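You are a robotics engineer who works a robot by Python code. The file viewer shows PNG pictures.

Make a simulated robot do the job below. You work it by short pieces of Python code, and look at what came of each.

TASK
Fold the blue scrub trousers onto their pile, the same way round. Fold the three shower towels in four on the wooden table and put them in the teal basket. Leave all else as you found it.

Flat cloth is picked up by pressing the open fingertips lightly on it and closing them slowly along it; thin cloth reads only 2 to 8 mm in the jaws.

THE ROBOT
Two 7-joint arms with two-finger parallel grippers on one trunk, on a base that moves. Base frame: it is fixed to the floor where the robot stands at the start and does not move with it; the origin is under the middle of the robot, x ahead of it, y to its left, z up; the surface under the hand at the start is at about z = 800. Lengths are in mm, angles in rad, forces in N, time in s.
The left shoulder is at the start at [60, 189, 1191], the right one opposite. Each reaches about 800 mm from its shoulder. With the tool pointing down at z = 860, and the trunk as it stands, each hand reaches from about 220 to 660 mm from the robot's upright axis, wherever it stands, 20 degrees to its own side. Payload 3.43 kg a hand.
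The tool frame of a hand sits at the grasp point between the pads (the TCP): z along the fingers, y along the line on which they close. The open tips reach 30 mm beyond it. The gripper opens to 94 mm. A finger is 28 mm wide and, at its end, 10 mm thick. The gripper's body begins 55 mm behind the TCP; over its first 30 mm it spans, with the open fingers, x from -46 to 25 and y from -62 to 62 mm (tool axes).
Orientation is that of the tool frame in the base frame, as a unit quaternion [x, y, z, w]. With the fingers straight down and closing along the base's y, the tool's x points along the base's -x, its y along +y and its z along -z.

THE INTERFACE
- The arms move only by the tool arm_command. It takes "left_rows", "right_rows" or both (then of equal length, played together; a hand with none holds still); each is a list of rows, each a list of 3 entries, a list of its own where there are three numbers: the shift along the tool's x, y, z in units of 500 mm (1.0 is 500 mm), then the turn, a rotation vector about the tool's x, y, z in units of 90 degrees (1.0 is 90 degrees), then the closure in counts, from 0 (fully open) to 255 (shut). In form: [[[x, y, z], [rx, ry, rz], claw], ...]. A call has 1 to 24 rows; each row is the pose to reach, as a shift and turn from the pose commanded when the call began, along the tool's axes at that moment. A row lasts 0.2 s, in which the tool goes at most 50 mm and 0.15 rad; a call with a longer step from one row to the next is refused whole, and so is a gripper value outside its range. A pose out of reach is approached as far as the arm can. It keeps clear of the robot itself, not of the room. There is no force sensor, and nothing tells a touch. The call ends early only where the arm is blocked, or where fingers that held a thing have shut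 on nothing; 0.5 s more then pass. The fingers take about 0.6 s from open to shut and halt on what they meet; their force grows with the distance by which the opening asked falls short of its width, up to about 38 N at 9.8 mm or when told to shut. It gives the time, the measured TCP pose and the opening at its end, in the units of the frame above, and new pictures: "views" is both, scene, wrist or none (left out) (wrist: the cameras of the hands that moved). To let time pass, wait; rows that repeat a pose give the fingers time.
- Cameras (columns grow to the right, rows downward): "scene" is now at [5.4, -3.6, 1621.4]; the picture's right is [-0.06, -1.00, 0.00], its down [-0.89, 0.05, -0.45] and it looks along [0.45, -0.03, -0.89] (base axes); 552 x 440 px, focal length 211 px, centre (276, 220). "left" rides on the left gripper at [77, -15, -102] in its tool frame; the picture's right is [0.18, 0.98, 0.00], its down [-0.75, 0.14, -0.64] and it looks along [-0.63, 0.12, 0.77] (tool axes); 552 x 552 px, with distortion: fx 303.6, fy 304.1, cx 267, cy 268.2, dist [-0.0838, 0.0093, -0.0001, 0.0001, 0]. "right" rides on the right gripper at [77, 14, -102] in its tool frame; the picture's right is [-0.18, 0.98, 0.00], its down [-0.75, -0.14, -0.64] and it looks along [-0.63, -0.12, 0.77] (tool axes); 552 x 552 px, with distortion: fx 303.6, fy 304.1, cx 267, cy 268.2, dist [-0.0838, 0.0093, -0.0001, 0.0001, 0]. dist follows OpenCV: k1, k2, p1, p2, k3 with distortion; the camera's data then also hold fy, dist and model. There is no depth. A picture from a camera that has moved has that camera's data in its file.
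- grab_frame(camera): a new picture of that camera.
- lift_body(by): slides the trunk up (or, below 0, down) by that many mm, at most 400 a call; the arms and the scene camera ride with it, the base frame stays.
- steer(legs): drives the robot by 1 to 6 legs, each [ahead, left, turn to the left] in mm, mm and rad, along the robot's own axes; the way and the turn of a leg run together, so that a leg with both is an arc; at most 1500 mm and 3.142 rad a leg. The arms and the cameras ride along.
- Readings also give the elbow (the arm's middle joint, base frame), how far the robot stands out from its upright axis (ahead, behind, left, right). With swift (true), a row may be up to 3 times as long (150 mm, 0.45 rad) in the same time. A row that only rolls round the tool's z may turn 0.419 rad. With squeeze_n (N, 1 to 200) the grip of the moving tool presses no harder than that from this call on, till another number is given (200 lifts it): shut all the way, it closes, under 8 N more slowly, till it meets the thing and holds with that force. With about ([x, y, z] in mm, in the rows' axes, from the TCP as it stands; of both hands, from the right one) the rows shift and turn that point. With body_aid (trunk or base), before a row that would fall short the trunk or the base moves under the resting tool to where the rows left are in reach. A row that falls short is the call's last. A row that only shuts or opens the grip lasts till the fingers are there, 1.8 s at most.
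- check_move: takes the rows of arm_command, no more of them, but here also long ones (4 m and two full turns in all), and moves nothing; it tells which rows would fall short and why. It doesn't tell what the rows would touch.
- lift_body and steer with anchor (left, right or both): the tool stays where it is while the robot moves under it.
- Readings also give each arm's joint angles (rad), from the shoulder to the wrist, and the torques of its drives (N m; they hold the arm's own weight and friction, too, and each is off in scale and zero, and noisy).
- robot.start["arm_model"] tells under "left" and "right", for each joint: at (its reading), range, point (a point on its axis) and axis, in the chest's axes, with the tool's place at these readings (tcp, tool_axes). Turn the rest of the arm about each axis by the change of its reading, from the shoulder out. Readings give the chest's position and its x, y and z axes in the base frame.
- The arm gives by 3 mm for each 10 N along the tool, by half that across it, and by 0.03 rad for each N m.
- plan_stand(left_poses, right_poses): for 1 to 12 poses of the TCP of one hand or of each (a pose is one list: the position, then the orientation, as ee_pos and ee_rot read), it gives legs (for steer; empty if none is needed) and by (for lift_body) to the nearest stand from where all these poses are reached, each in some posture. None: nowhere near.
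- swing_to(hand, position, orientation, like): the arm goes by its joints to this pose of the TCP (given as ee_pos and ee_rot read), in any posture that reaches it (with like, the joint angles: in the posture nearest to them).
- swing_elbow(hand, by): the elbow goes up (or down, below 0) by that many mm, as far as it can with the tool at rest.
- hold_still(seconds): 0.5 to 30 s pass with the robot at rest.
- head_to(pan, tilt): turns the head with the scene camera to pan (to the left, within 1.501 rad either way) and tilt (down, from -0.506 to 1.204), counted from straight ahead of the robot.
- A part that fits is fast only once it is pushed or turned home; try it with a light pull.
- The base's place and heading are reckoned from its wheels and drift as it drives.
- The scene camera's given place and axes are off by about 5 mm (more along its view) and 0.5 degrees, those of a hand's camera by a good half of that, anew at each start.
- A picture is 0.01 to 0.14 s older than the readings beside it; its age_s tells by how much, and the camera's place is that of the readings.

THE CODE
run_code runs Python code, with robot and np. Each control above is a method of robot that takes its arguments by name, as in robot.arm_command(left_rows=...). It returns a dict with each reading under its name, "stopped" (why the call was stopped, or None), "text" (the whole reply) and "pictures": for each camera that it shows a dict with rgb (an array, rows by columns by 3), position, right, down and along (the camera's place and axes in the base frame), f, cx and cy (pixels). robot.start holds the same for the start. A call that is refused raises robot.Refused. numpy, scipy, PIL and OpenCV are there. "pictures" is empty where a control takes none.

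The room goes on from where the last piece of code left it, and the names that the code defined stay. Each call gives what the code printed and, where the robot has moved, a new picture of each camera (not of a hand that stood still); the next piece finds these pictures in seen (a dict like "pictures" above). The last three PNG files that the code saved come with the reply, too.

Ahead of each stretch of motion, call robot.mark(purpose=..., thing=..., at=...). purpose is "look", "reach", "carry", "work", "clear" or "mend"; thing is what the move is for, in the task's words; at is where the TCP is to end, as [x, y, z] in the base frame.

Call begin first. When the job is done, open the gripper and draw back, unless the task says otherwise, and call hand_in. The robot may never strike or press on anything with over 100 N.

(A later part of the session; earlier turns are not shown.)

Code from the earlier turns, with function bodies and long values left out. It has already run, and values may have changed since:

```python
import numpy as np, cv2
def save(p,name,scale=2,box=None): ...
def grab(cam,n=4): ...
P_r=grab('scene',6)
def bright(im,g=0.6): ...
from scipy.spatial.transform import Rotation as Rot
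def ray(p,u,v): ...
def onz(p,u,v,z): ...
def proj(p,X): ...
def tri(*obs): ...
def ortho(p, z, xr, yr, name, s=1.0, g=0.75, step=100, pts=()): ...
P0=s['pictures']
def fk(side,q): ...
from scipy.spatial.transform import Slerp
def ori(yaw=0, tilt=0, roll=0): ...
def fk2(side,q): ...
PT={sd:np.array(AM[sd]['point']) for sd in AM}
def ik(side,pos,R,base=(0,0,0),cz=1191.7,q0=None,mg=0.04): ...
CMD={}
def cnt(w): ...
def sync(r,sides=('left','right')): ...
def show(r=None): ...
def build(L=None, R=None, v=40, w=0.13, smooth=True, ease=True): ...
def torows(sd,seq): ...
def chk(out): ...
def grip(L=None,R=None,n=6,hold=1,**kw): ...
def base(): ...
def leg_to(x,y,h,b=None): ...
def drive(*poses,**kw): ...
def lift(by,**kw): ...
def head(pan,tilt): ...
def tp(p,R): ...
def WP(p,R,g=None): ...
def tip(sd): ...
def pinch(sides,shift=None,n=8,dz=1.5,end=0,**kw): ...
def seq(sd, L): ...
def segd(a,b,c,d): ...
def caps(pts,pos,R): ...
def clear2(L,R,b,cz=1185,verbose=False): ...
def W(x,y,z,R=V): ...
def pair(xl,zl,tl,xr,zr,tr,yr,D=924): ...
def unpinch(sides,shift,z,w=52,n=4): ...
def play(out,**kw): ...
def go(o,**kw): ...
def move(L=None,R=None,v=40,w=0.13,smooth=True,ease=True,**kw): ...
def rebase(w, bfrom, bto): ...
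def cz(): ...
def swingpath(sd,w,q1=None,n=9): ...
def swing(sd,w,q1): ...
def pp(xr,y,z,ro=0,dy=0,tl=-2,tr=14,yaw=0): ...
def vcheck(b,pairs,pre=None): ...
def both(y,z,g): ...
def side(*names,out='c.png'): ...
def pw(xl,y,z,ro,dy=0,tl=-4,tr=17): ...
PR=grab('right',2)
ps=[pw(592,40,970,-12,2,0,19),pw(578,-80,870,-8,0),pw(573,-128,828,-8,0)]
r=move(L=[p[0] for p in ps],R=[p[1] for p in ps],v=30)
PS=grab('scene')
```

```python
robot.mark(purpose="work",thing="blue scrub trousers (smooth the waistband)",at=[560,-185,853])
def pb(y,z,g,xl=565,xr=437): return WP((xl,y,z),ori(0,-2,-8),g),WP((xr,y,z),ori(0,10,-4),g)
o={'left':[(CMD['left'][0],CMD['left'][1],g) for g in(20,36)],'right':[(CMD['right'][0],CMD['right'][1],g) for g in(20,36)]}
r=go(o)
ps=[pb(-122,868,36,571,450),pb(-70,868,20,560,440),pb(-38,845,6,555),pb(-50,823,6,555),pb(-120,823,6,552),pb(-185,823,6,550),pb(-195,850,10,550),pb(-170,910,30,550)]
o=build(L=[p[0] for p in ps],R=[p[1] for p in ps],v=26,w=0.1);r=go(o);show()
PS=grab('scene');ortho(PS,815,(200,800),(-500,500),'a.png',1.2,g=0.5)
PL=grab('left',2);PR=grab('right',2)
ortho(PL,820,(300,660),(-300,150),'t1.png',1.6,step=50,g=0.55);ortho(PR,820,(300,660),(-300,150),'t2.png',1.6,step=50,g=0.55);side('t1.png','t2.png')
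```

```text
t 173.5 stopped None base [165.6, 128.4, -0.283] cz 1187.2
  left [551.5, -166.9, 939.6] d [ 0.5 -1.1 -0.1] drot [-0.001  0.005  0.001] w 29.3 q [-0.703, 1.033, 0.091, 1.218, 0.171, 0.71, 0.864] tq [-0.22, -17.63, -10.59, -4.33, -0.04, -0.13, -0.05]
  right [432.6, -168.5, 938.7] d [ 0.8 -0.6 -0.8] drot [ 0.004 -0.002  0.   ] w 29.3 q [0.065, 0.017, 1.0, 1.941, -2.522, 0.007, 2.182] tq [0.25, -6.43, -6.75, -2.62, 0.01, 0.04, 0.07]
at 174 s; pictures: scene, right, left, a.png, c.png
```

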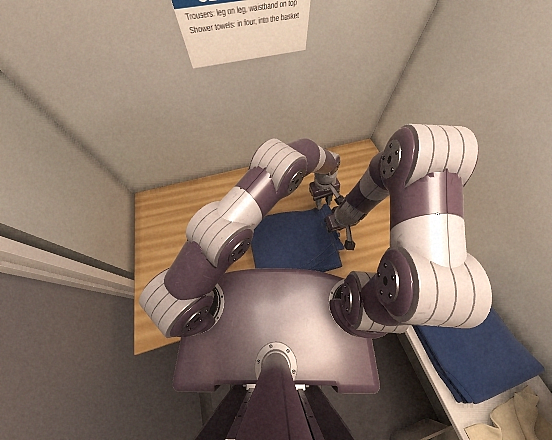

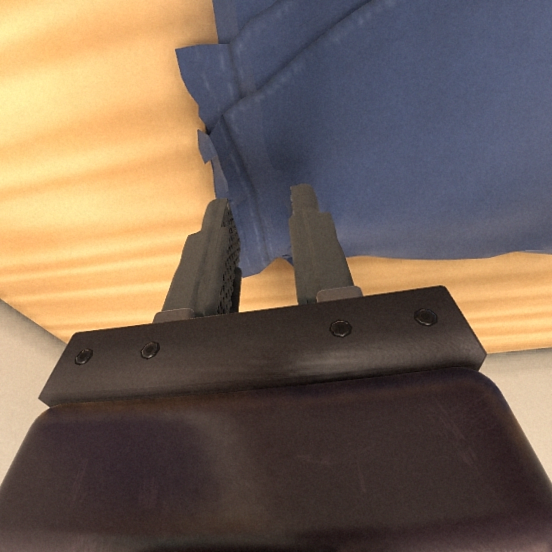

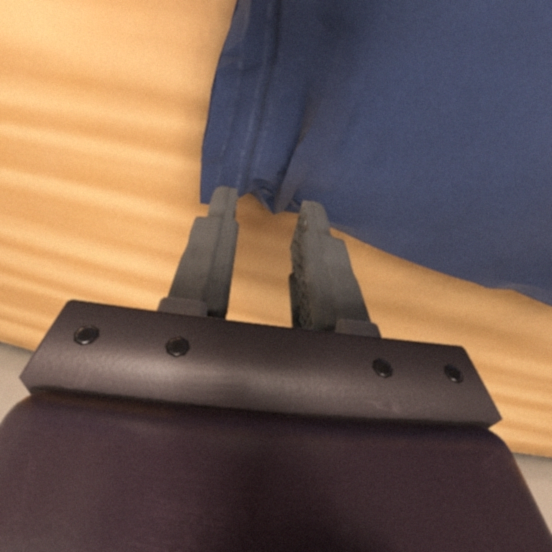

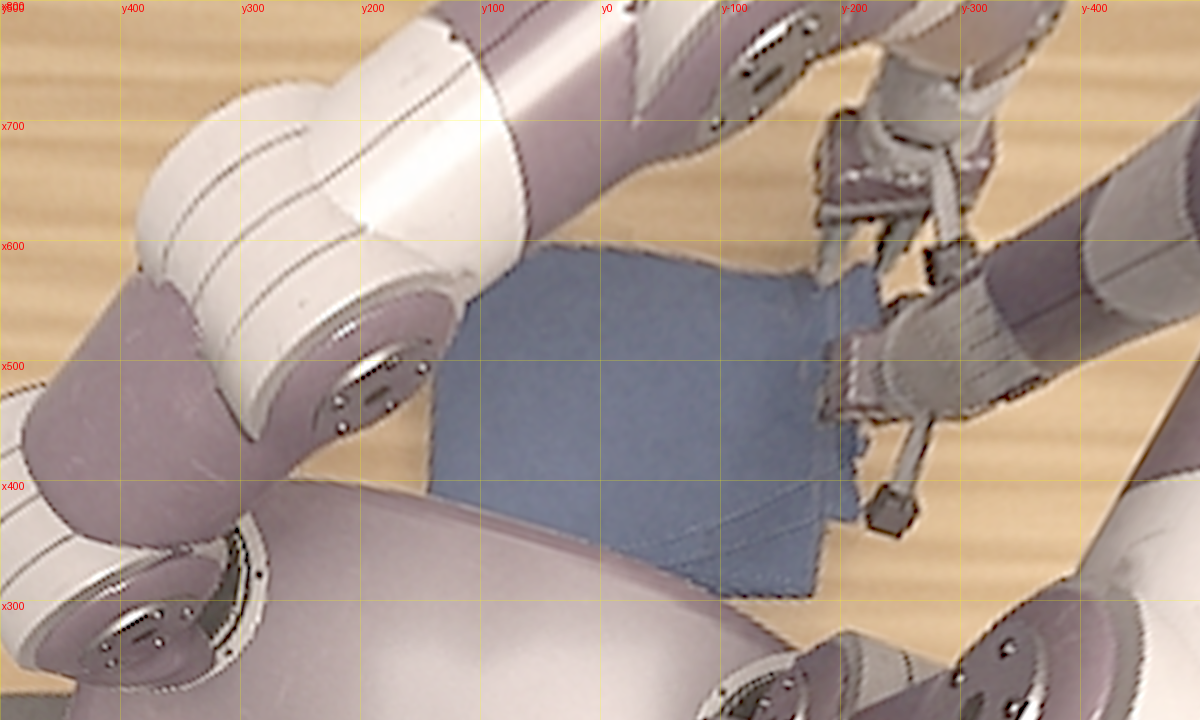

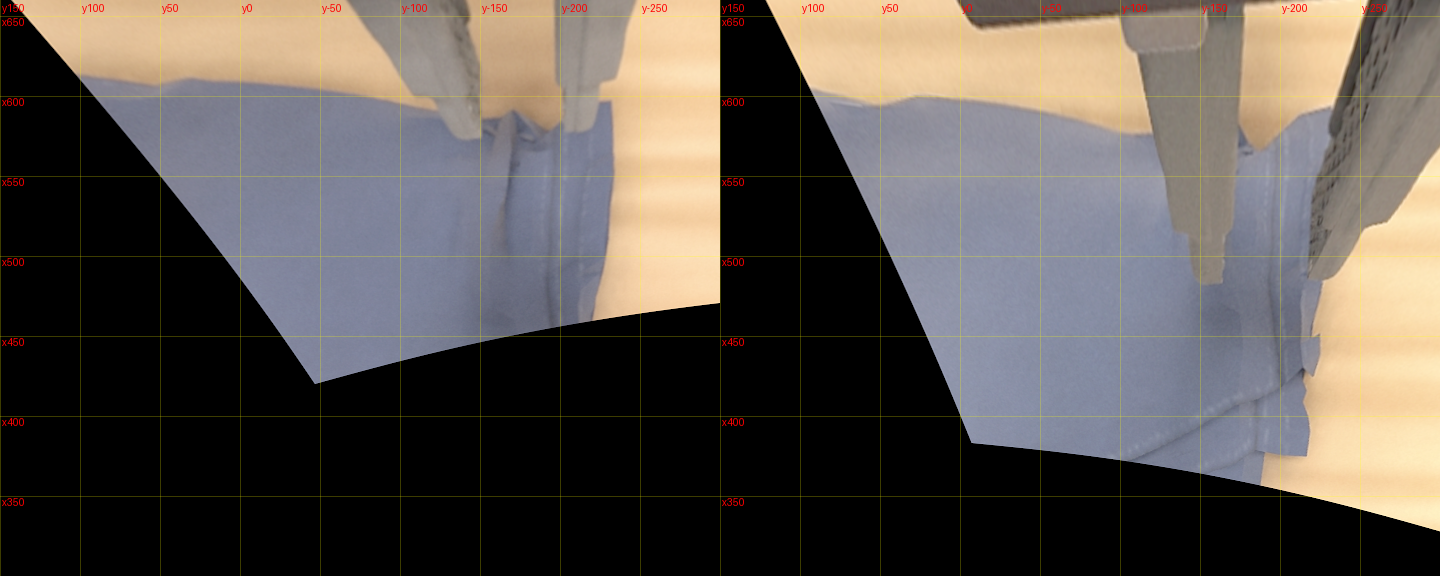

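```python
PS=grab('scene')
print('shelf front corner',tri((P_r,306.8,247.0),(P0['scene'],469.0,391.0)))
# pictures from other stands (pixel positions read from the earlier replies)
def cam_at(b,czz=1185.3):
    p=dict(PS);b0=base();dR=Rot.from_euler('z',b[2]-b0[2])
    p['position']=dR.apply(np.array(PS['position'])-[b0[0],b0[1],0])+[b[0],b[1],czz-cz()]
    for k in('right','down','along'): p[k]=dR.apply(np.array(PS[k]))
    return p
CH=cam_at((135.5,-16.0,-1.031));CB=cam_at((80,161.4,-0.622));C8=cam_at((8.4,-8.6,0.004))
print('shelf front corner',tri((P_r,306.8,247.0),(P0['scene'],469.0,391.0),(CH,436,252),(CB,503.5,265)))
print('pile corner aisle/-x',tri((P_r,308.5,288),(P0['scene'],400,381),(CB,432,294)))
print('pile corner wall/-x',tri((P0['scene'],483.5,373),(CB,476,248),(PS,543,371)))
save(bright(PS['rgb'],0.55),'a.png',6,(400,240,552,440))
for z in(1040,1060,1080):
    print(z,'shelf',onz(P_r,306.8,247,z).round(),onz(P_r,470,255.5,z).round(),onz(P_r,307,172,z).round())
```

```text
shelf front corner (array([-113.2, -330.4, 1165.3]), [1.5, 1.5])
shelf front corner (array([-121. , -362.7, 1118.2]), [5.3, 5.4, 6.9, 3.0])
pile corner aisle/-x (array([-152.4, -340.7,  861.4]), [10.7, 15.2, 9.3])
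pile corner wall/-x (array([-142.7, -584.5,  885.7]), [7.8, 12.5, 7.7])
1040 shelf [-128. -401. 1040.] [-630. -408. 1040.] [-133. -751. 1040.]
1060 shelf [-125. -389. 1060.] [-611. -396. 1060.] [-130. -729. 1060.]
1080 shelf [-123. -378. 1080.] [-591. -385. 1080.] [-128. -706. 1080.]
at 174 s; pictures: a.png
```

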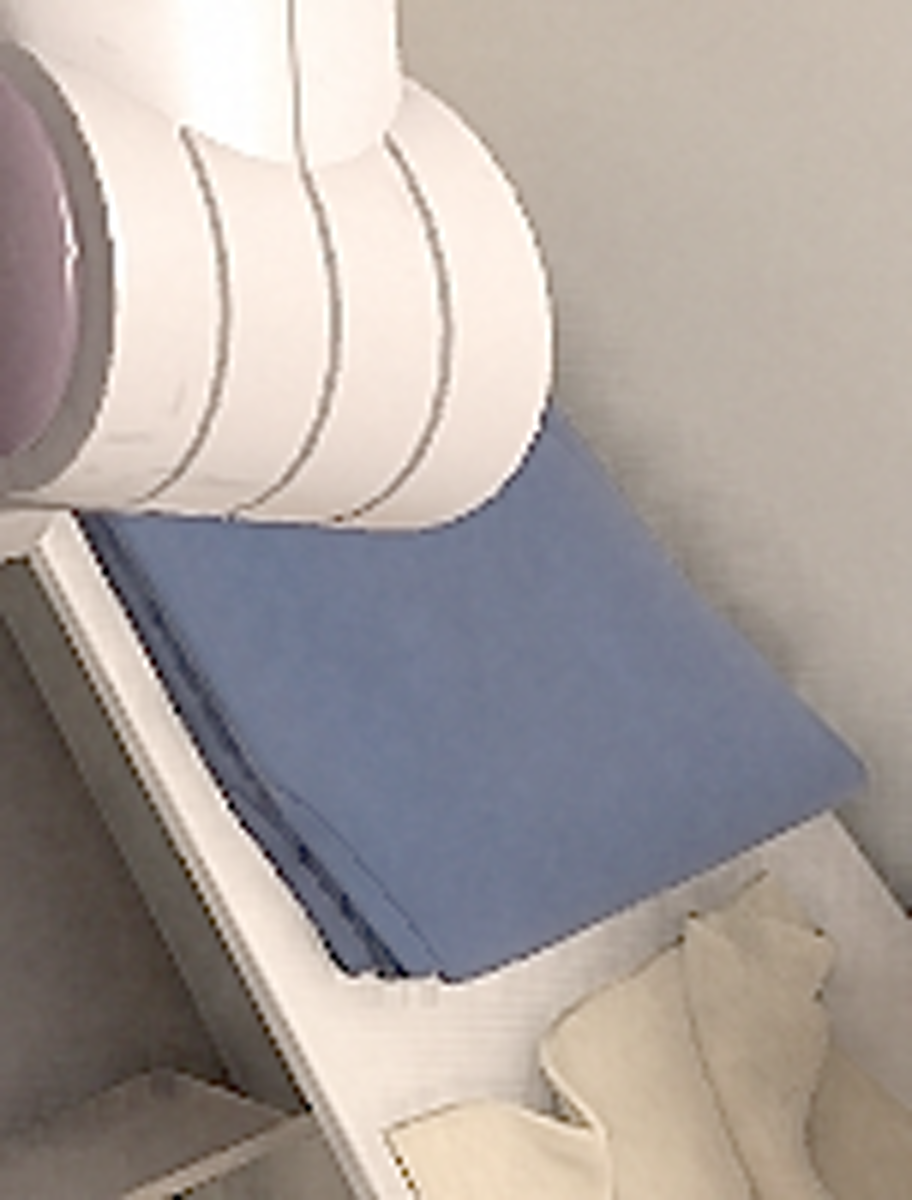

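```python
BOX={'shelf':([-555,-625,1098],[-117,-355,1122]),'basket':([-510,-620,1120],[-145,-365,1210]),'wall':([-2000,-900,0],[2000,-618,3000])}
def boxd(cc,box):
    lo,hi=map(np.array,box);m=1e9
    for a in cc:
        P=a[0]+(a[1]-a[0])*np.linspace(0,1,9)[:,None]
        m=min(m,np.linalg.norm(np.maximum(np.maximum(lo-P,P-hi),0),axis=1).min()-a[2])
    return m
def ik0(sd,w,b,czz):
    # normal posture, wrist roll seeded from the wanted yaw
    Rb=Rot.from_euler('z',b[2]);p=Rb.inv().apply(w[0]-205*w[1].apply([0,0,1])-[b[0],b[1],czz])-PT[sd][1];az=np.arctan2(p[1],p[0])
    yv=Rb.inv().apply(w[1].apply([0,1,0]));yaw=np.arctan2(-yv[0],yv[1]);rel=(yaw-az+np.pi)%(2*np.pi)-np.pi
    q0=[az,0.6,0.4,1.6,0,0.5,rel] if sd=='left' else [-az,0.6,0.4,1.6,0,0.5,-rel]
    return ik(sd,w[0],w[1],b,czz,q0=q0)
def ev(L,R,b,czz):
    bb=(b[0],b[1],np.radians(b[2]));C=[];err=[];Q=[]
    for sd,w in(('left',L),('right',R)):
        q,e,pts=ik0(sd,w,bb,czz);C.append(caps(pts,w[0],w[1]));err.append(round(e));Q.append(np.round(q[4:],1).tolist())
    d=min(segd(a[0],a[1],c[0],c[1])-a[2]-c[2] for a in C[0] for c in C[1])
    return dict(err=err,arms=round(d),shelf=round(min(boxd(c,BOX[k]) for c in C for k in('shelf','basket'))),wall=round(min(boxd(c,BOX['wall']) for c in C)),q=Q)
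# at the pile: yaw -90 (camera to the aisle); roll<0 points the fingers toward -x
print(ori(-90,0,-25).apply([0,0,1]),ori(-90,10,0).apply([0,0,1]))
def pA(X,z,ro,tl=0): return WP((X,-385,z),ori(-90,12+tl,ro)),WP((X,-553,z),ori(-90,8+tl,ro))
for czz in(1190,1290):
  for b in[(50,-30,-90),(50,-30,-75),(80,-30,-70),(30,-50,-100)]:
    print(czz,b);
    for a in[(195,1160,0,15),(60,1010,-15,5),(-95,865,-28)]: print('    ',a,ev(*pA(*a),b,czz))
```

```text
[-4.22618262e-01 -5.55111512e-17 -9.06307787e-01] [ 1.38777878e-17 -1.73648178e-01 -9.84807753e-01]
1190 (50, -30, -90)
     (195, 1160, 0, 15) {'err': [0, 15], 'arms': 38, 'shelf': 160, 'wall': 54, 'q': [[-0.2, 0.5, 0.4], [-0.3, 0.9, 0.9]]}
     (60, 1010, -15, 5) {'err': [0, 0], 'arms': 39, 'shelf': 135, 'wall': 51, 'q': [[0.6, 0.2, -0.2], [-0.4, 0.9, 0.9]]}
     (-95, 865, -28) {'err': [0, 0], 'arms': 28, 'shelf': 52, 'wall': 39, 'q': [[1.4, 0.2, -0.6], [-0.8, 0.8, 1.0]]}
1190 (50, -30, -75)
     (195, 1160, 0, 15) {'err': [0, 0], 'arms': 38, 'shelf': 146, 'wall': 54, 'q': [[-0.2, 0.5, 0.4], [-0.3, 0.9, 0.9]]}
     (60, 1010, -15, 5) {'err': [0, 0], 'arms': 39, 'shelf': 135, 'wall': 51, 'q': [[0.6, 0.2, -0.1], [-0.5, 0.8, 1.0]]}
     (-95, 865, -28) {'err': [0, 0], 'arms': 38, 'shelf': 68, 'wall': 39, 'q': [[1.0, 0.3, -0.3], [-0.9, 0.7, 1.1]]}
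1190 (80, -30, -70)
     (195, 1160, 0, 15) {'err': [0, 0], 'arms': 38, 'shelf': 139, 'wall': 54, 'q': [[-0.3, 0.5, 0.5], [-0.4, 0.8, 0.9]]}
     (60, 1010, -15, 5) {'err': [0, 0], 'arms': 39, 'shelf': 135, 'wall': 51, 'q': [[0.4, 0.2, 0.0], [-0.5, 0.7, 1.0]]}
     (-95, 865, -28) {'err': [0, 0], 'arms': 38, 'shelf': 82, 'wall': 39, 'q': [[0.9, 0.3, -0.2], [-1.0, 0.6, 1.2]]}
1190 (30, -50, -100)
     (195, 1160, 0, 15) {'err': [40, 29], 'arms': 10, 'shelf': 159, 'wall': 54, 'q': [[-0.1, 0.6, 0.1], [-0.3, 0.9, 0.9]]}
     (60, 1010, -15, 5) {'err': [0, 7], 'arms': 24, 'shelf': 117, 'wall': 51, 'q': [[-0.7, -0.2, 1.1], [-0.4, 0.9, 0.9]]}
     (-95, 865, -28) {'err': [0, 0], 'arms': -55, 'shelf': 37, 'wall': 39, 'q': [[-0.4, -0.5, 1.1], [-0.7, 0.8, 1.0]]}
1290 (50, -30, -90)
     (195, 1160, 0, 15) {'err': [0, 0], 'arms': 38, 'shelf': 204, 'wall': 54, 'q': [[1.5, -0.1, -1.2], [-0.4, 0.8, 1.0]]}
     (60, 1010, -15, 5) {'err': [0, 0], 'arms': -10, 'shelf': 135, 'wall': 51, 'q': [[-0.3, -0.3, 0.7], [-0.5, 0.7, 1.0]]}
     (-95, 865, -28) {'err': [0, 0], 'arms': -46, 'shelf': 65, 'wall': 39, 'q': [[-0.5, -0.5, 1.2], [-0.8, 0.7, 1.1]]}
1290 (50, -30, -75)
     (195, 1160, 0, 15) {'err': [0, 0], 'arms': 38, 'shelf': 159, 'wall': 54, 'q': [[-0.6, 0.2, 0.8], [-0.5, 0.7, 1.1]]}
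     (60, 1010, -15, 5) {'err': [0, 0], 'arms': 2, 'shelf': 135, 'wall': 51, 'q': [[-0.5, -0.3, 0.9], [-0.6, 0.6, 1.1]]}
     (-95, 865, -28) {'err': [0, 0], 'arms': -17, 'shelf': 80, 'wall': 39, 'q': [[-0.7, -0.4, 1.3], [-1.0, 0.6, 1.2]]}
1290 (80, -30, -70)
     (195, 1160, 0, 15) {'err': [0, 0], 'arms': 38, 'shelf': 149, 'wall': 54, 'q': [[-0.6, 0.2, 0.9], [-0.5, 0.6, 1.1]]}
     (60, 1010, -15, 5) {'err': [0, 0], 'arms': 39, 'shelf': 135, 'wall': 51, 'q': [[0.6, 0.2, -0.1], [-0.7, 0.5, 1.2]]}
     (-95, 865, -28) {'err': [0, 0], 'arms': 38, 'shelf': 83, 'wall': 39, 'q': [[1.0, 0.3, -0.3], [-1.1, 0.6, 1.3]]}
1290 (30, -50, -100)
     (195, 1160, 0, 15) {'err': [31, 0], 'arms': 29, 'shelf': 207, 'wall': 54, 'q': [[-1.0, 0.0, 1.0], [-0.4, 0.9, 0.9]]}
     (60, 1010, -15, 5) {'err': [0, 0], 'arms': -12, 'shelf': 135, 'wall': 51, 'q': [[-0.2, -0.5, 0.6], [-0.5, 0.8, 1.0]]}
     (-95, 865, -28) {'err': [0, 0], 'arms': -72, 'shelf': 48, 'wall': 39, 'q': [[-0.4, -0.7, 1.1], [-0.7, 0.8, 1.0]]}
at 174 s; pictures: none, as the robot has not moved
```

```python
B_P=(110,295,np.radians(-17))
# at the table: yaw -180; roll>0 here points the fingers toward -y (outer finger lower)
print(ori(-180,0,7).apply([0,0,1]),ori(-180,12,0).apply([0,0,1]))
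RL=ori(-180,10,6);RR=ori(-160,3,6)
print(ev(WP((535,112,808),RL),WP((368,112,808),RR),(110,295,-17),cz()))
print(ev(WP((520,60,1100),ori(-170,-15,15)),WP((360,20,1100),ori(-150,-10,15)),(110,295,-17),cz()))
robot.mark(purpose="reach",thing="blue scrub trousers (folded)",at=[535,112,840])
r=drive(B_P);show()
wl=WP((545,115,895),RL);wr=WP((365,115,895),RR)
ql,e,_=ik0('left',wl,base(),cz());qr,e2,_=ik0('right',wr,base(),cz());print(e,e2,ql.round(2),qr.round(2))
swingpath('left',wl,ql);swingpath('right',wr,qr)
```

```text
[ 1.49246901e-17 -1.21869343e-01 -9.92546152e-01] [-2.07911691e-01 -2.54618387e-17 -9.78147601e-01]
{'err': [0, 23], 'arms': 57, 'shelf': 436, 'wall': 645, 'q': [[0.3, 0.7, -2.7], [-0.1, 0.3, 3.0]]}
{'err': [0, 0], 'arms': 24, 'shelf': 436, 'wall': 588, 'q': [[-0.2, 0.6, -1.9], [-0.2, 0.4, 2.5]]}
t 175.3 stopped None base [112.4, 288.1, -0.295] cz 1187.4
  left [494.4, -8.8, 940.2] d [0. 0. 0.] drot [0. 0. 0.] w 29.3 q [-0.705, 1.033, 0.089, 1.218, 0.169, 0.714, 0.866] tq [-0.92, -17.93, -10.1, -3.73, 0.11, -0.2, -0.04]
  right [377.0, -8.7, 938.7] d [0. 0. 0.] drot [0. 0. 0.] w 29.3 q [0.065, 0.009, 1.014, 1.93, -2.522, 0.003, 2.182] tq [0.09, -6.62, -7.45, -3.09, -0.01, 0.19, 0.07]
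0.013644365370419067 23.42010680149191 [-0.42  0.88  0.3   1.29  0.28  0.75 -2.64] [-0.41 -0.27  1.49  1.49 -0.09  0.46  2.96]
    [491. -13. 910.]    [501.   3. 908.]    [510.  19. 905.]    [518.  35. 903.]    [525.  51. 901.]    [531.  67. 900.]    [536.  83. 898.]    [541.  99. 896.]    [545. 115. 895.]
    [380. -11. 909.]    [400. -10. 911.]    [412. -10. 913.]    [416.  -7. 914.]    [413.   0. 912.]    [405.  15. 909.]    [393.  37. 904.]    [380.  69. 899.]    [367. 110. 895.]
at 175 s; pictures: scene, right, left
```

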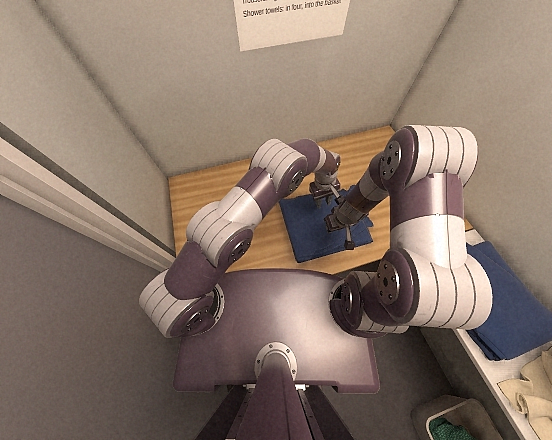

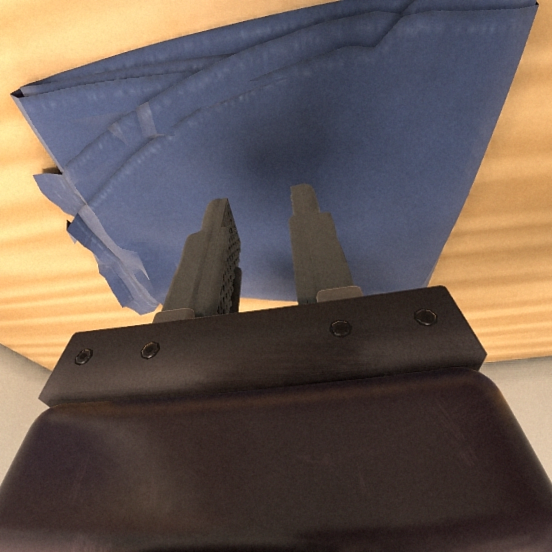

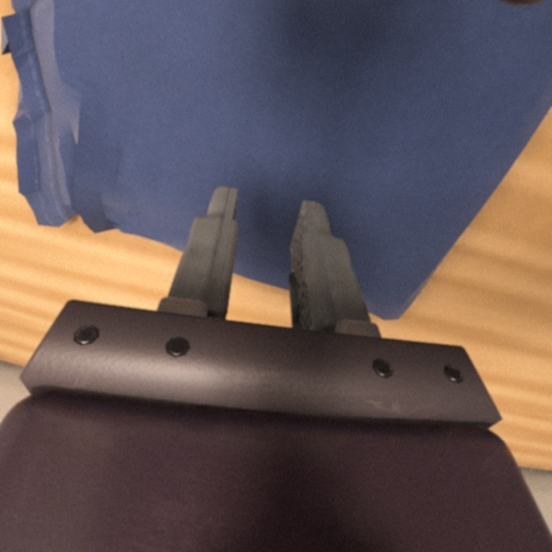

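```python
PR=grab('right',2);ortho(PR,818,(250,660),(-280,220),'a.png',2.2,step=50,g=0.55)
PS=grab('scene');ortho(PS,818,(250,660),(-280,220),'b.png',2.2,step=50,g=0.55)
bb=base().copy();bb[2]=np.degrees(bb[2])
for yw,tl in[(-150,8),(-150,12),(-147,10)]:
    print(ev(WP((535,108,808),ori(-180,14,6)),WP((372,105,808),ori(yw,tl,5)),bb,cz()),ik0('right',WP((372,105,808),ori(yw,tl,5)),base(),cz())[0].round(2))
```

```text
{'err': [0, 11], 'arms': 50, 'shelf': 431, 'wall': 638, 'q': [[0.4, 0.7, -2.7], [-0.2, 0.4, 3.0]]} [-0.44  0.09  1.62  1.11 -0.24  0.43  2.96]
{'err': [0, 12], 'arms': 43, 'shelf': 431, 'wall': 638, 'q': [[0.4, 0.7, -2.7], [-0.2, 0.5, 3.0]]} [-0.45  0.14  1.62  1.02 -0.23  0.55  2.96]
{'err': [0, 9], 'arms': 45, 'shelf': 431, 'wall': 638, 'q': [[0.4, 0.7, -2.7], [-0.3, 0.5, 3.0]]} [-0.46  0.11  1.62  1.08 -0.27  0.48  2.96]
at 175 s; pictures: a.png, b.png
```

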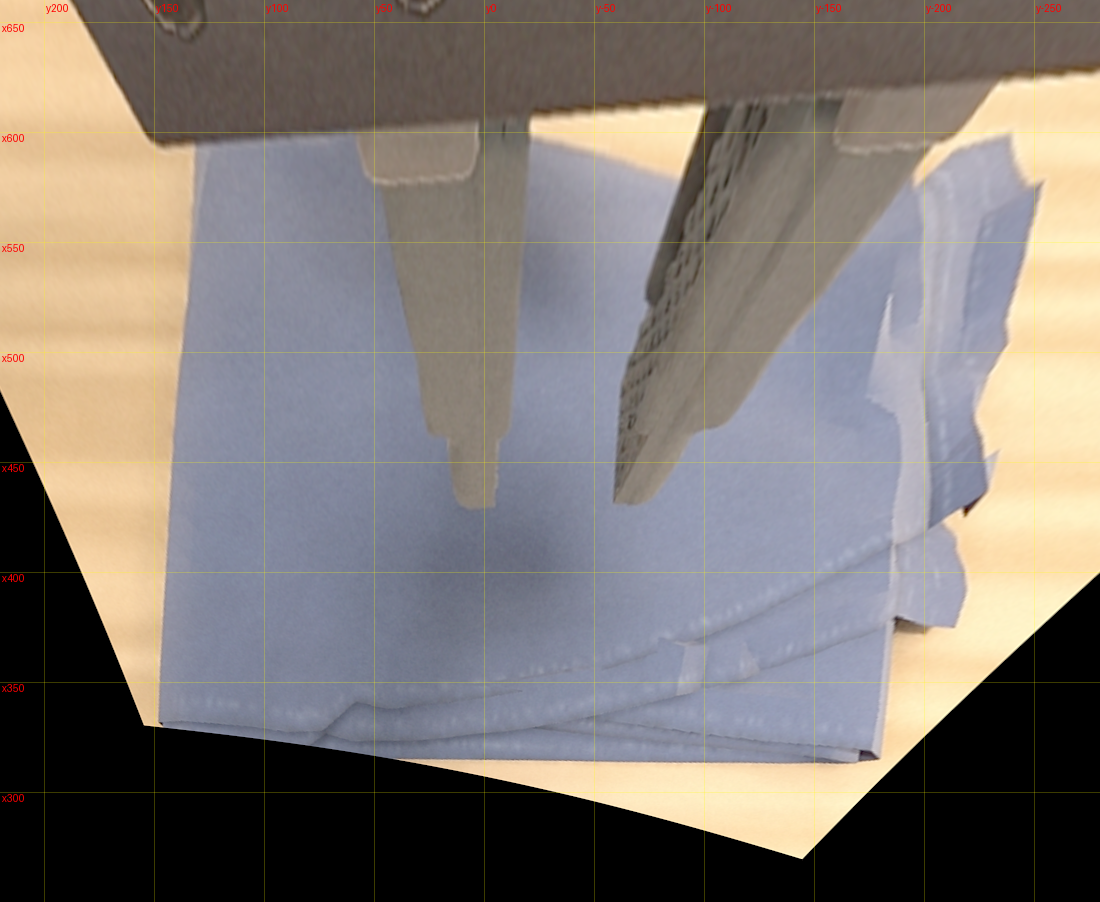

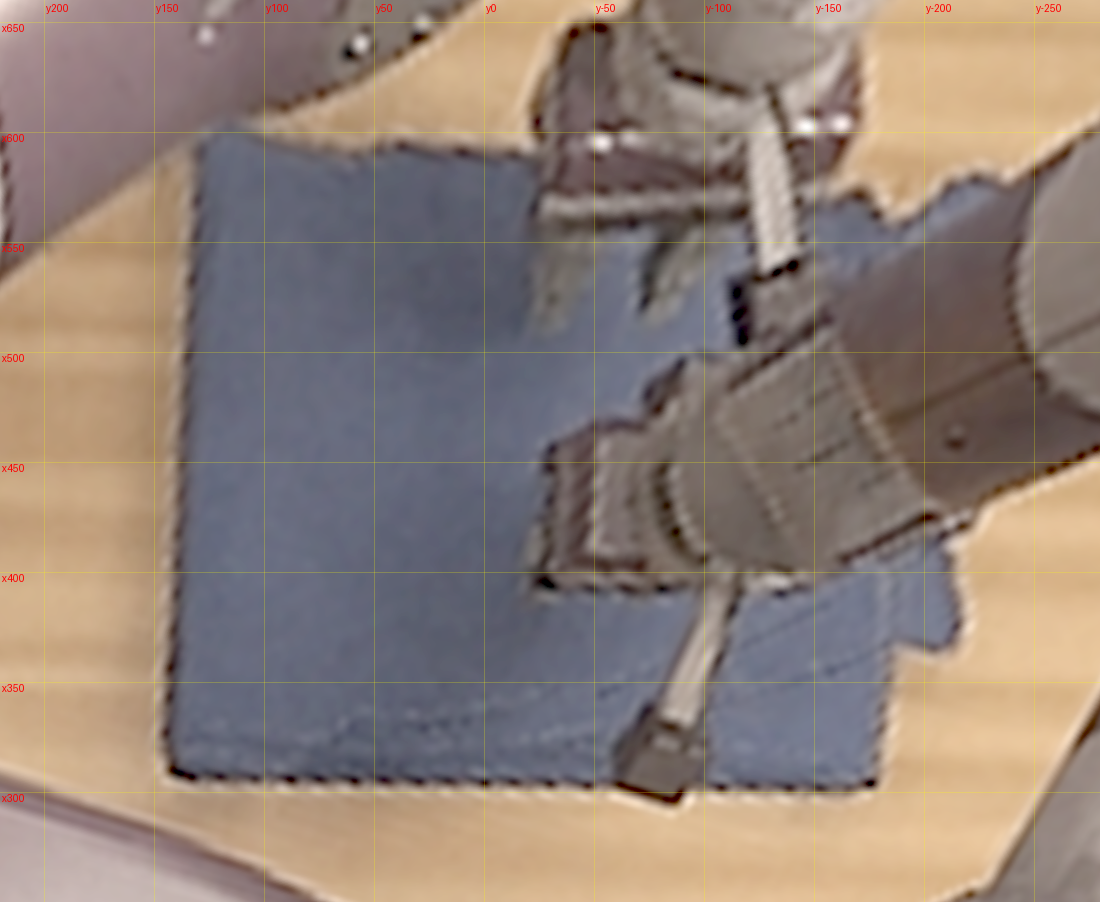

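```python
RL=ori(-178,12,6);RR=ori(-144,7,4)
wl=WP((542,104,880),RL);wr=WP((372,118,880),RR)
ql,e,_=ik0('left',wl,base(),cz());qr,e2,_=ik0('right',wr,base(),cz());print(e,e2,ql.round(2),qr.round(2),ik0('right',WP((372,118,806),RR),base(),cz())[:2])
r=swing('left',wl,ql);r=swing('right',wr,qr);show()
print(chk(build(L=[WP((540,104,806),RL,80)],R=[WP((370,119,806),RR,80)])))
```

```text
0.013711273912036243 0.0063252622339037955 [-0.43  0.95  0.28  1.23  0.32  0.78 -2.61] [-0.51 -0.07  1.36  1.49 -0.26  0.45  2.96] (array([-0.49473568,  0.09410298,  1.61806   ,  1.13503191, -0.27189688,
        0.39411385,  2.96197   ]), 3.467788835118733)
t 181.5 stopped None base [112.4, 288.2, -0.295] cz 1185.4
  left [547.9, 106.9, 909.6] d [ 0.5 -0.5  0.2] drot [0.002 0.002 0.002] w 29.3 q [-0.429, 0.958, 0.253, 1.262, 0.318, 0.777, -2.611] tq [-0.03, -17.15, -9.93, -3.3, 0.05, 0.13, -0.03]
  right [374.1, 122.2, 909.7] d [0. 0. 0.] drot [0. 0. 0.] w 29.3 q [-0.51, 0.068, 1.159, 1.649, -0.318, 0.37, 3.032] tq [0.07, -7.5, -6.76, -2.64, 0.02, 0.05, 0.06]
every row is in reach
at 181 s; pictures: scene, right, left
```

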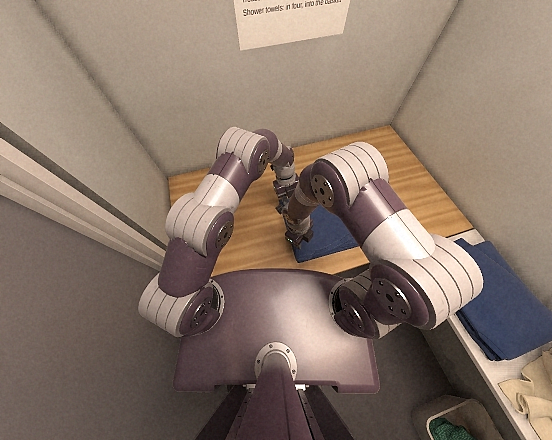

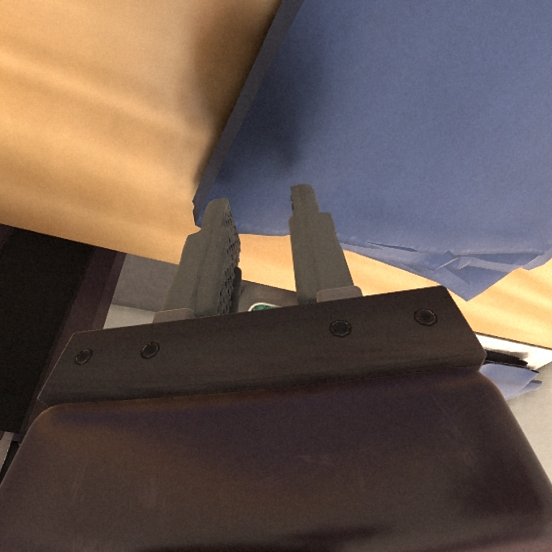

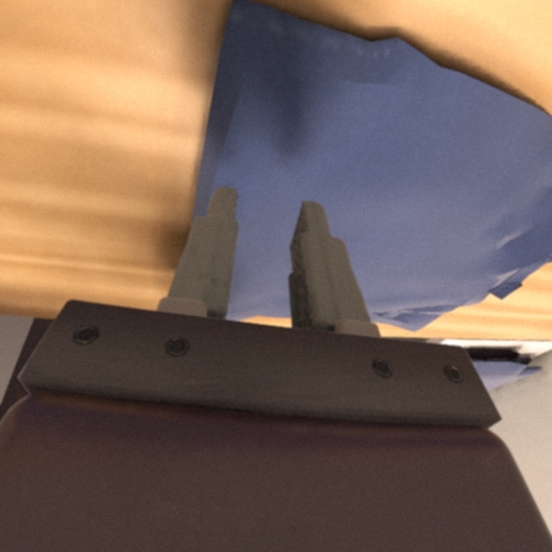

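```python
PL=grab('left',2);PR=grab('right',2)
ortho(PL,815,(280,640),(-50,220),'t1.png',2,step=50,g=0.55);ortho(PR,815,(280,640),(-50,220),'t2.png',2,step=50,g=0.55);side('t1.png','t2.png')
RR=ori(-141,7,4)
r=move(L=[WP((538,102,845),RL,80),WP((538,102,805),RL,80)],R=[WP((372,117,845),RR,82),WP((372,117,805),RR,82)],v=20);show()
```

```text
t 183.0 stopped None base [112.3, 288.3, -0.295] cz 1185.9
  left [544.1, 105.4, 837.2] d [0. 0. 3.] drot [-0.002 -0.001 -0.001] w 80.6 q [-0.436, 1.215, 0.101, 1.269, 0.365, 0.665, -2.667] tq [-0.32, -14.68, -7.09, -2.07, -0.14, -0.44, 0.02]
  right [373.4, 122.1, 838.6] d [-0.1  1.2  3.9] drot [-0.01  -0.012  0.001] w 81.7 q [-0.52, 0.105, 1.56, 1.222, -0.386, 0.347, 3.049] tq [0.18, -4.81, -4.3, -2.33, -0.05, -0.39, 2.14]
at 183 s; pictures: scene, right, left, c.png
```

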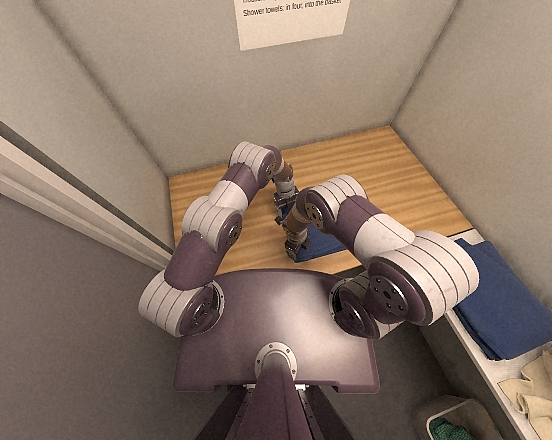

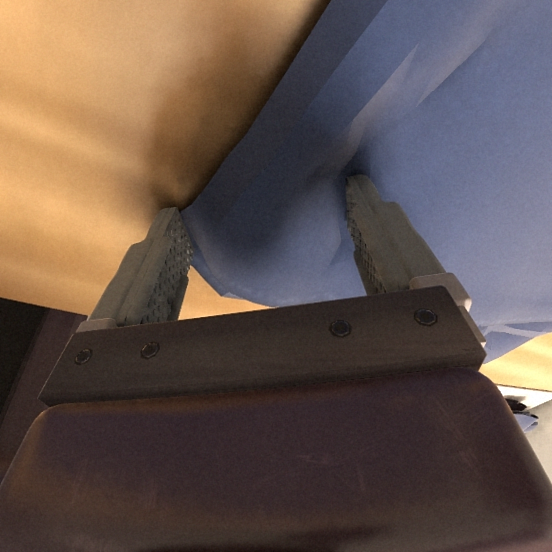

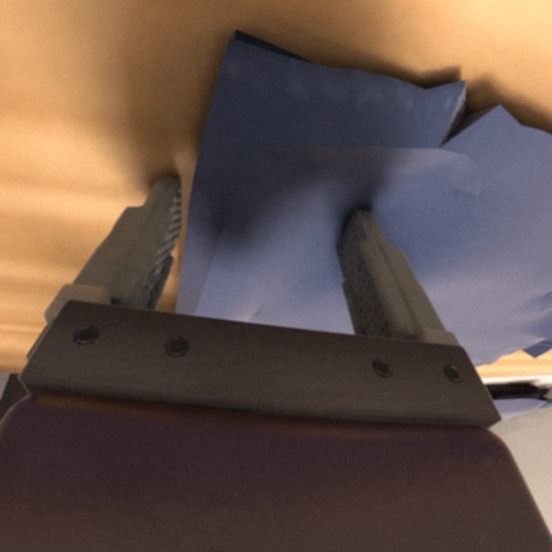

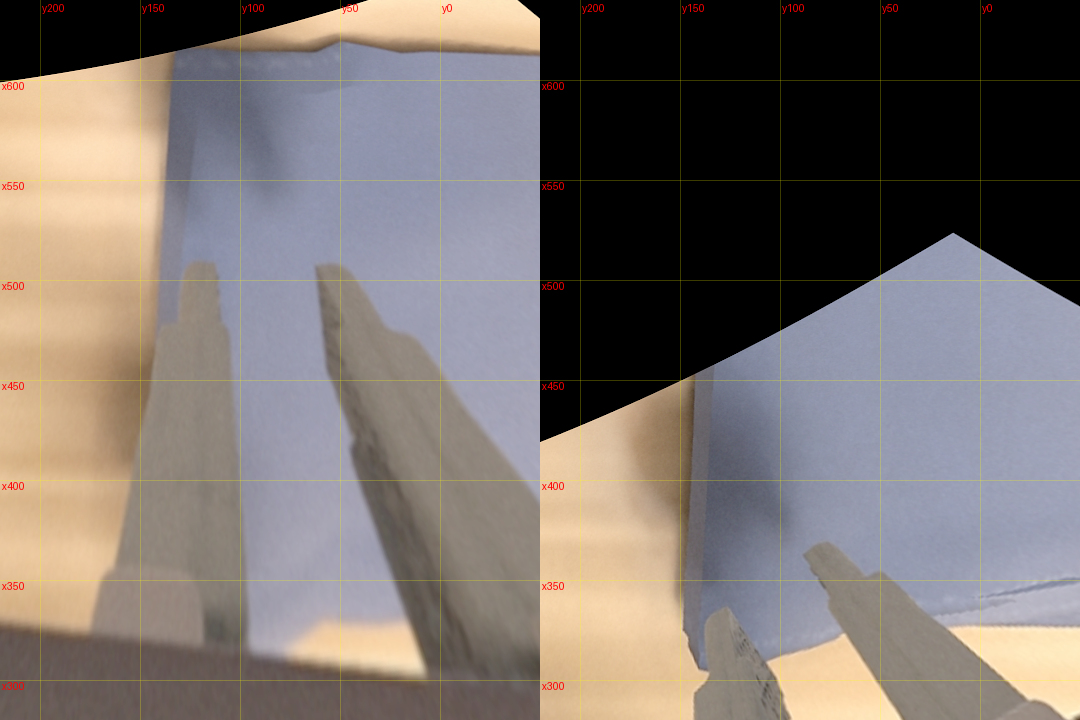

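```python
RR2=ori(-137,7,3);RL2=ori(-178,12,4)
o={'left':[],'right':[]}
for i in range(10):
    t=min(1,(i+1)/9);u=min(1,(i+1)/2)
    o['left'].append(WP(np.array([538,102-14*t,806]),Slerp([0,1],Rot.concatenate([RL,RL2]))(t),80*(1-t)))
    o['right'].append(WP(np.array([372+9*t,117-12*t,806]),Slerp([0,1],Rot.concatenate([RR,RR2]))(u),82*(1-t)))
r=go(o);show()
robot.mark(purpose="carry",thing="blue scrub trousers (folded)",at=[-85,-385,890])
r=move(L=[WP((538,45,900),ori(-178,8,2))],R=[WP((381,60,900),ori(-139,4,2))],v=28);show()
PS=grab('scene');save(bright(PS['rgb'],0.5),'a.png',7,(250,170,400,290))
```

```text
t 190.7 stopped None base [112.4, 288.3, -0.295] cz 1185.7
  left [543.2, 92.4, 841.2] d [-0.9  2.1  5.9] drot [ 0.002  0.004 -0.008] w 14.4 q [-0.468, 1.258, 0.061, 1.197, 0.293, 0.75, -2.573] tq [-0.8, -11.92, -7.8, -3.92, 0.2, -2.09, 0.09]
  right [386.0, 110.3, 841.7] d [3.4 1.7 6. ] drot [-0.003 -0.025  0.006] w 13.7 q [-0.456, 0.129, 1.513, 1.234, -0.368, 0.333, 2.899] tq [0.13, -2.0, -0.49, 1.32, 0.24, 0.87, 0.02]
t 192.8 stopped None base [112.4, 288.2, -0.295] cz 1189.6
  left [541.1, 45.7, 928.4] d [-1.  -0.5 -1.3] drot [ 0.001  0.005 -0.001] w 11.0 q [-0.562, 1.122, 0.044, 1.147, 0.171, 0.899, -2.363] tq [1.19, -19.16, -11.51, -5.32, -0.35, -0.79, 0.0]
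  right [383.8, 62.5, 930.1] d [1.9 0.3 0.2] drot [ 0.001 -0.011  0.006] w 13.3 q [-0.25, -0.115, 1.299, 1.593, -0.195, 0.386, 2.557] tq [0.03, -5.14, -5.35, -1.48, 0.02, 0.86, 0.13]
at 193 s; pictures: scene, right, left, a.png
```

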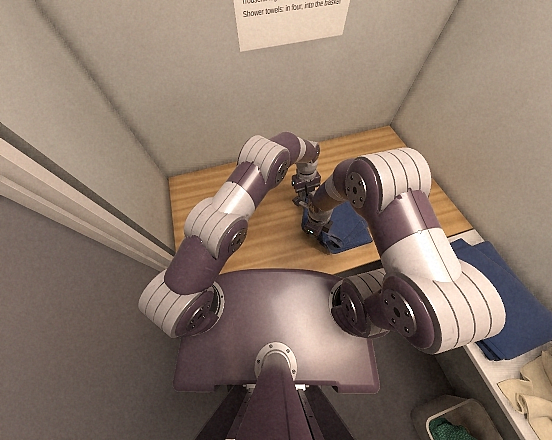

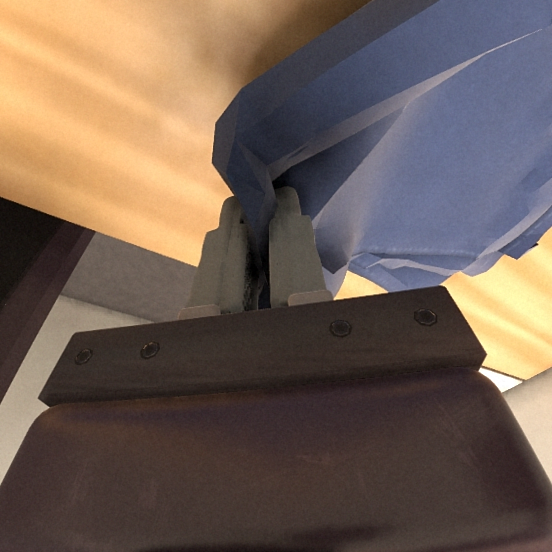

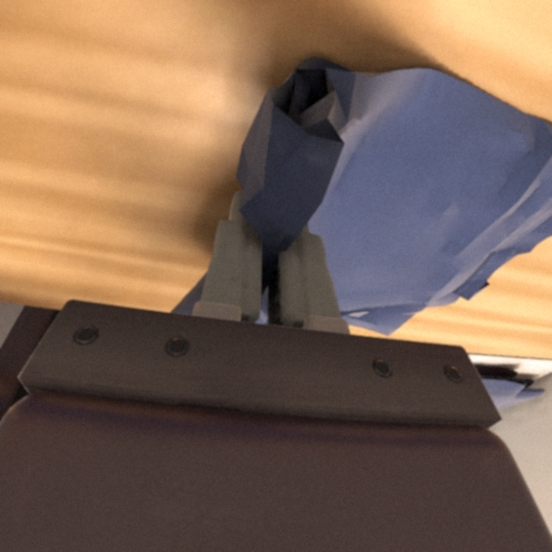

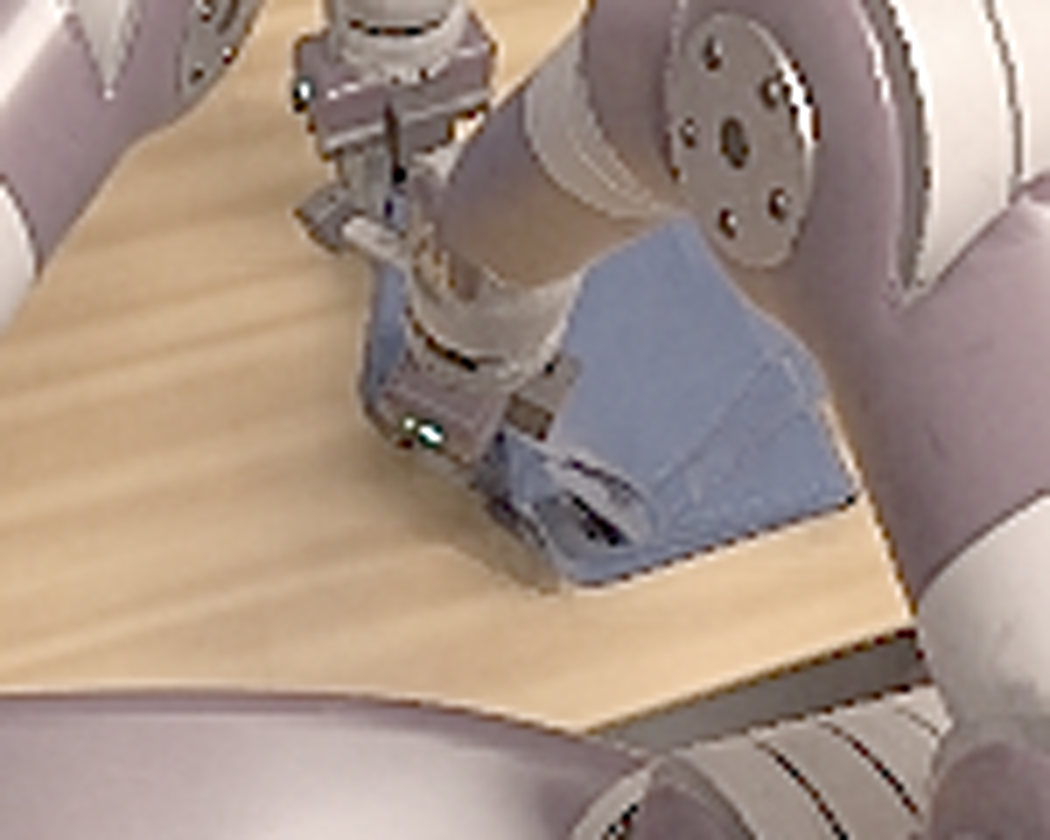

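```python
def lean(vec):  # vec: horizontal direction the fingers point to, length in degrees
    v=np.array([vec[0],vec[1],0.]);return Rot.from_rotvec(np.radians(np.cross([0,0,-1],v)))
def dirv(a): return np.array([np.cos(np.radians(a)),np.sin(np.radians(a)),0])
def pk(c,phi,ln=(0,0),h=76,ro=42,splay=3):
    u=dirv(phi);c=np.array(c,float)
    return (WP(c+h*u,lean(np.array(ln)-splay*u[:2])*ori(phi-180+7.5)),WP(c-h*u,lean(np.array(ln)+splay*u[:2])*ori(phi-180+ro)))
B_PILE=(95,-10,np.radians(-66))
start=pk((175,-440,1175),84.5,(3,-20),ro=35)
st=[rebase(w,B_PILE,base()) for w in start]
b=base();Rb=Rot.from_euler('z',b[2]);hd=np.degrees(b[2])
def rf(x,y,z): return Rb.apply([x,y,z])+[b[0],b[1],0]
ps=[pk((452,10,1020),-3,(6,-4)),pk(rf(395,-120,1160),hd+35,14*dirv(hd-10)[:2],ro=40),pk(rf(420,-90,1175),hd+90,18*dirv(hd-5)[:2],ro=37),st]
bb=(b[0],b[1],hd)
for p in ps: print(ev(*p,bb,cz()))
for a in[((175,-440,1175),84.5,(3,-20)),((60,-456,1010),84.5,(-10,-14)),((-90,-456,860),84.5,(-26,-8))]: print(ev(*pk(*a,ro=35),(95,-10,-66),cz()))
o=build(L=[p[0] for p in ps],R=[p[1] for p in ps],v=30,w=0.11);print(len(o['left']),chk(o))
```

```text
{'err': [4, 0], 'arms': 58, 'shelf': 432, 'wall': 561, 'q': [[-0.0, 0.9, -2.1], [-0.1, 0.3, 2.3]]}
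{'err': [9, 0], 'arms': 52, 'shelf': 432, 'wall': 610, 'q': [[-0.1, 0.9, -1.8], [-0.1, 0.7, 2.0]]}
{'err': [0, 0], 'arms': 47, 'shelf': 432, 'wall': 585, 'q': [[-0.1, 0.8, -0.8], [0.0, 0.7, 1.0]]}
{'err': [0, 0], 'arms': 36, 'shelf': 432, 'wall': 577, 'q': [[-0.3, 0.7, 0.6], [-0.2, 0.9, 0.2]]}
{'err': [0, 0], 'arms': 36, 'shelf': 153, 'wall': 81, 'q': [[-0.3, 0.7, 0.6], [-0.2, 0.9, 0.2]]}
{'err': [0, 0], 'arms': 38, 'shelf': 123, 'wall': 55, 'q': [[0.0, 0.3, 0.5], [-0.4, 0.6, 0.2]]}
{'err': [0, 0], 'arms': 33, 'shelf': 73, 'wall': 44, 'q': [[0.9, 0.3, -0.1], [-0.9, 0.6, 0.5]]}
30 left hand would fall short: row 6, 7, 8 (row 6: joint 3, 6 at its end (1 is at the shoulder); short by 13.0 mm and 0.017 rad; the last pose is in reach with the trunk moved by -50.0 mm; with body_aid the robot looks for a place from which the rows are in reach)
at 193 s; pictures: scene
```

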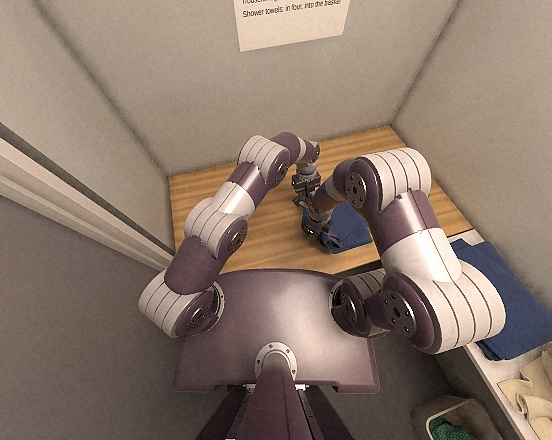

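```python
show()
ps=[pk((450,12,1010),-3,(11,-9)),pk(rf(385,-110,1155),hd+35,22*dirv(hd-15)[:2],ro=40),pk(rf(420,-90,1175),hd+90,20*dirv(hd-5)[:2],ro=37),st]
o=build(L=[p[0] for p in ps],R=[p[1] for p in ps],v=30,w=0.11)
r=go(o);show()
PS=grab('scene');save(bright(PS['rgb'],0.5),'a.png',4,(150,60,450,300))
```

```text
t 192.8 stopped None base [112.4, 288.2, -0.295] cz 1189.6
  left [541.1, 45.7, 928.4] d [-1.  -0.5 -1.3] drot [ 0.001  0.005 -0.001] w 11.0 q [-0.562, 1.122, 0.044, 1.147, 0.171, 0.899, -2.363] tq [1.19, -19.16, -11.51, -5.32, -0.35, -0.79, 0.0]
  right [383.8, 62.5, 930.1] d [1.9 0.3 0.2] drot [ 0.001 -0.011  0.006] w 13.3 q [-0.25, -0.115, 1.299, 1.593, -0.195, 0.386, 2.557] tq [0.03, -5.14, -5.35, -1.48, 0.02, 0.86, 0.13]
t 200.0 stopped None base [112.4, 288.2, -0.295] cz 1186.2
  left [428.8, 126.9, 1201.8] d [ 1.2 -1.9 -0.8] drot [ 0.001 -0.003 -0.001] w 10.3 q [-0.824, 0.002, 0.152, 1.946, -0.309, 0.71, 0.637] tq [-0.42, -10.31, -8.82, -4.43, 0.15, 0.59, 0.12]
  right [532.9, 19.3, 1204.8] d [-1.6  2.8  1.2] drot [0.008 0.012 0.007] w 12.2 q [-0.182, 0.251, -0.023, 1.787, -0.147, 0.864, 0.161] tq [1.78, -8.96, -8.22, -8.56, -1.22, -1.62, 0.02]
at 202 s; pictures: scene, right, left, a.png
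```

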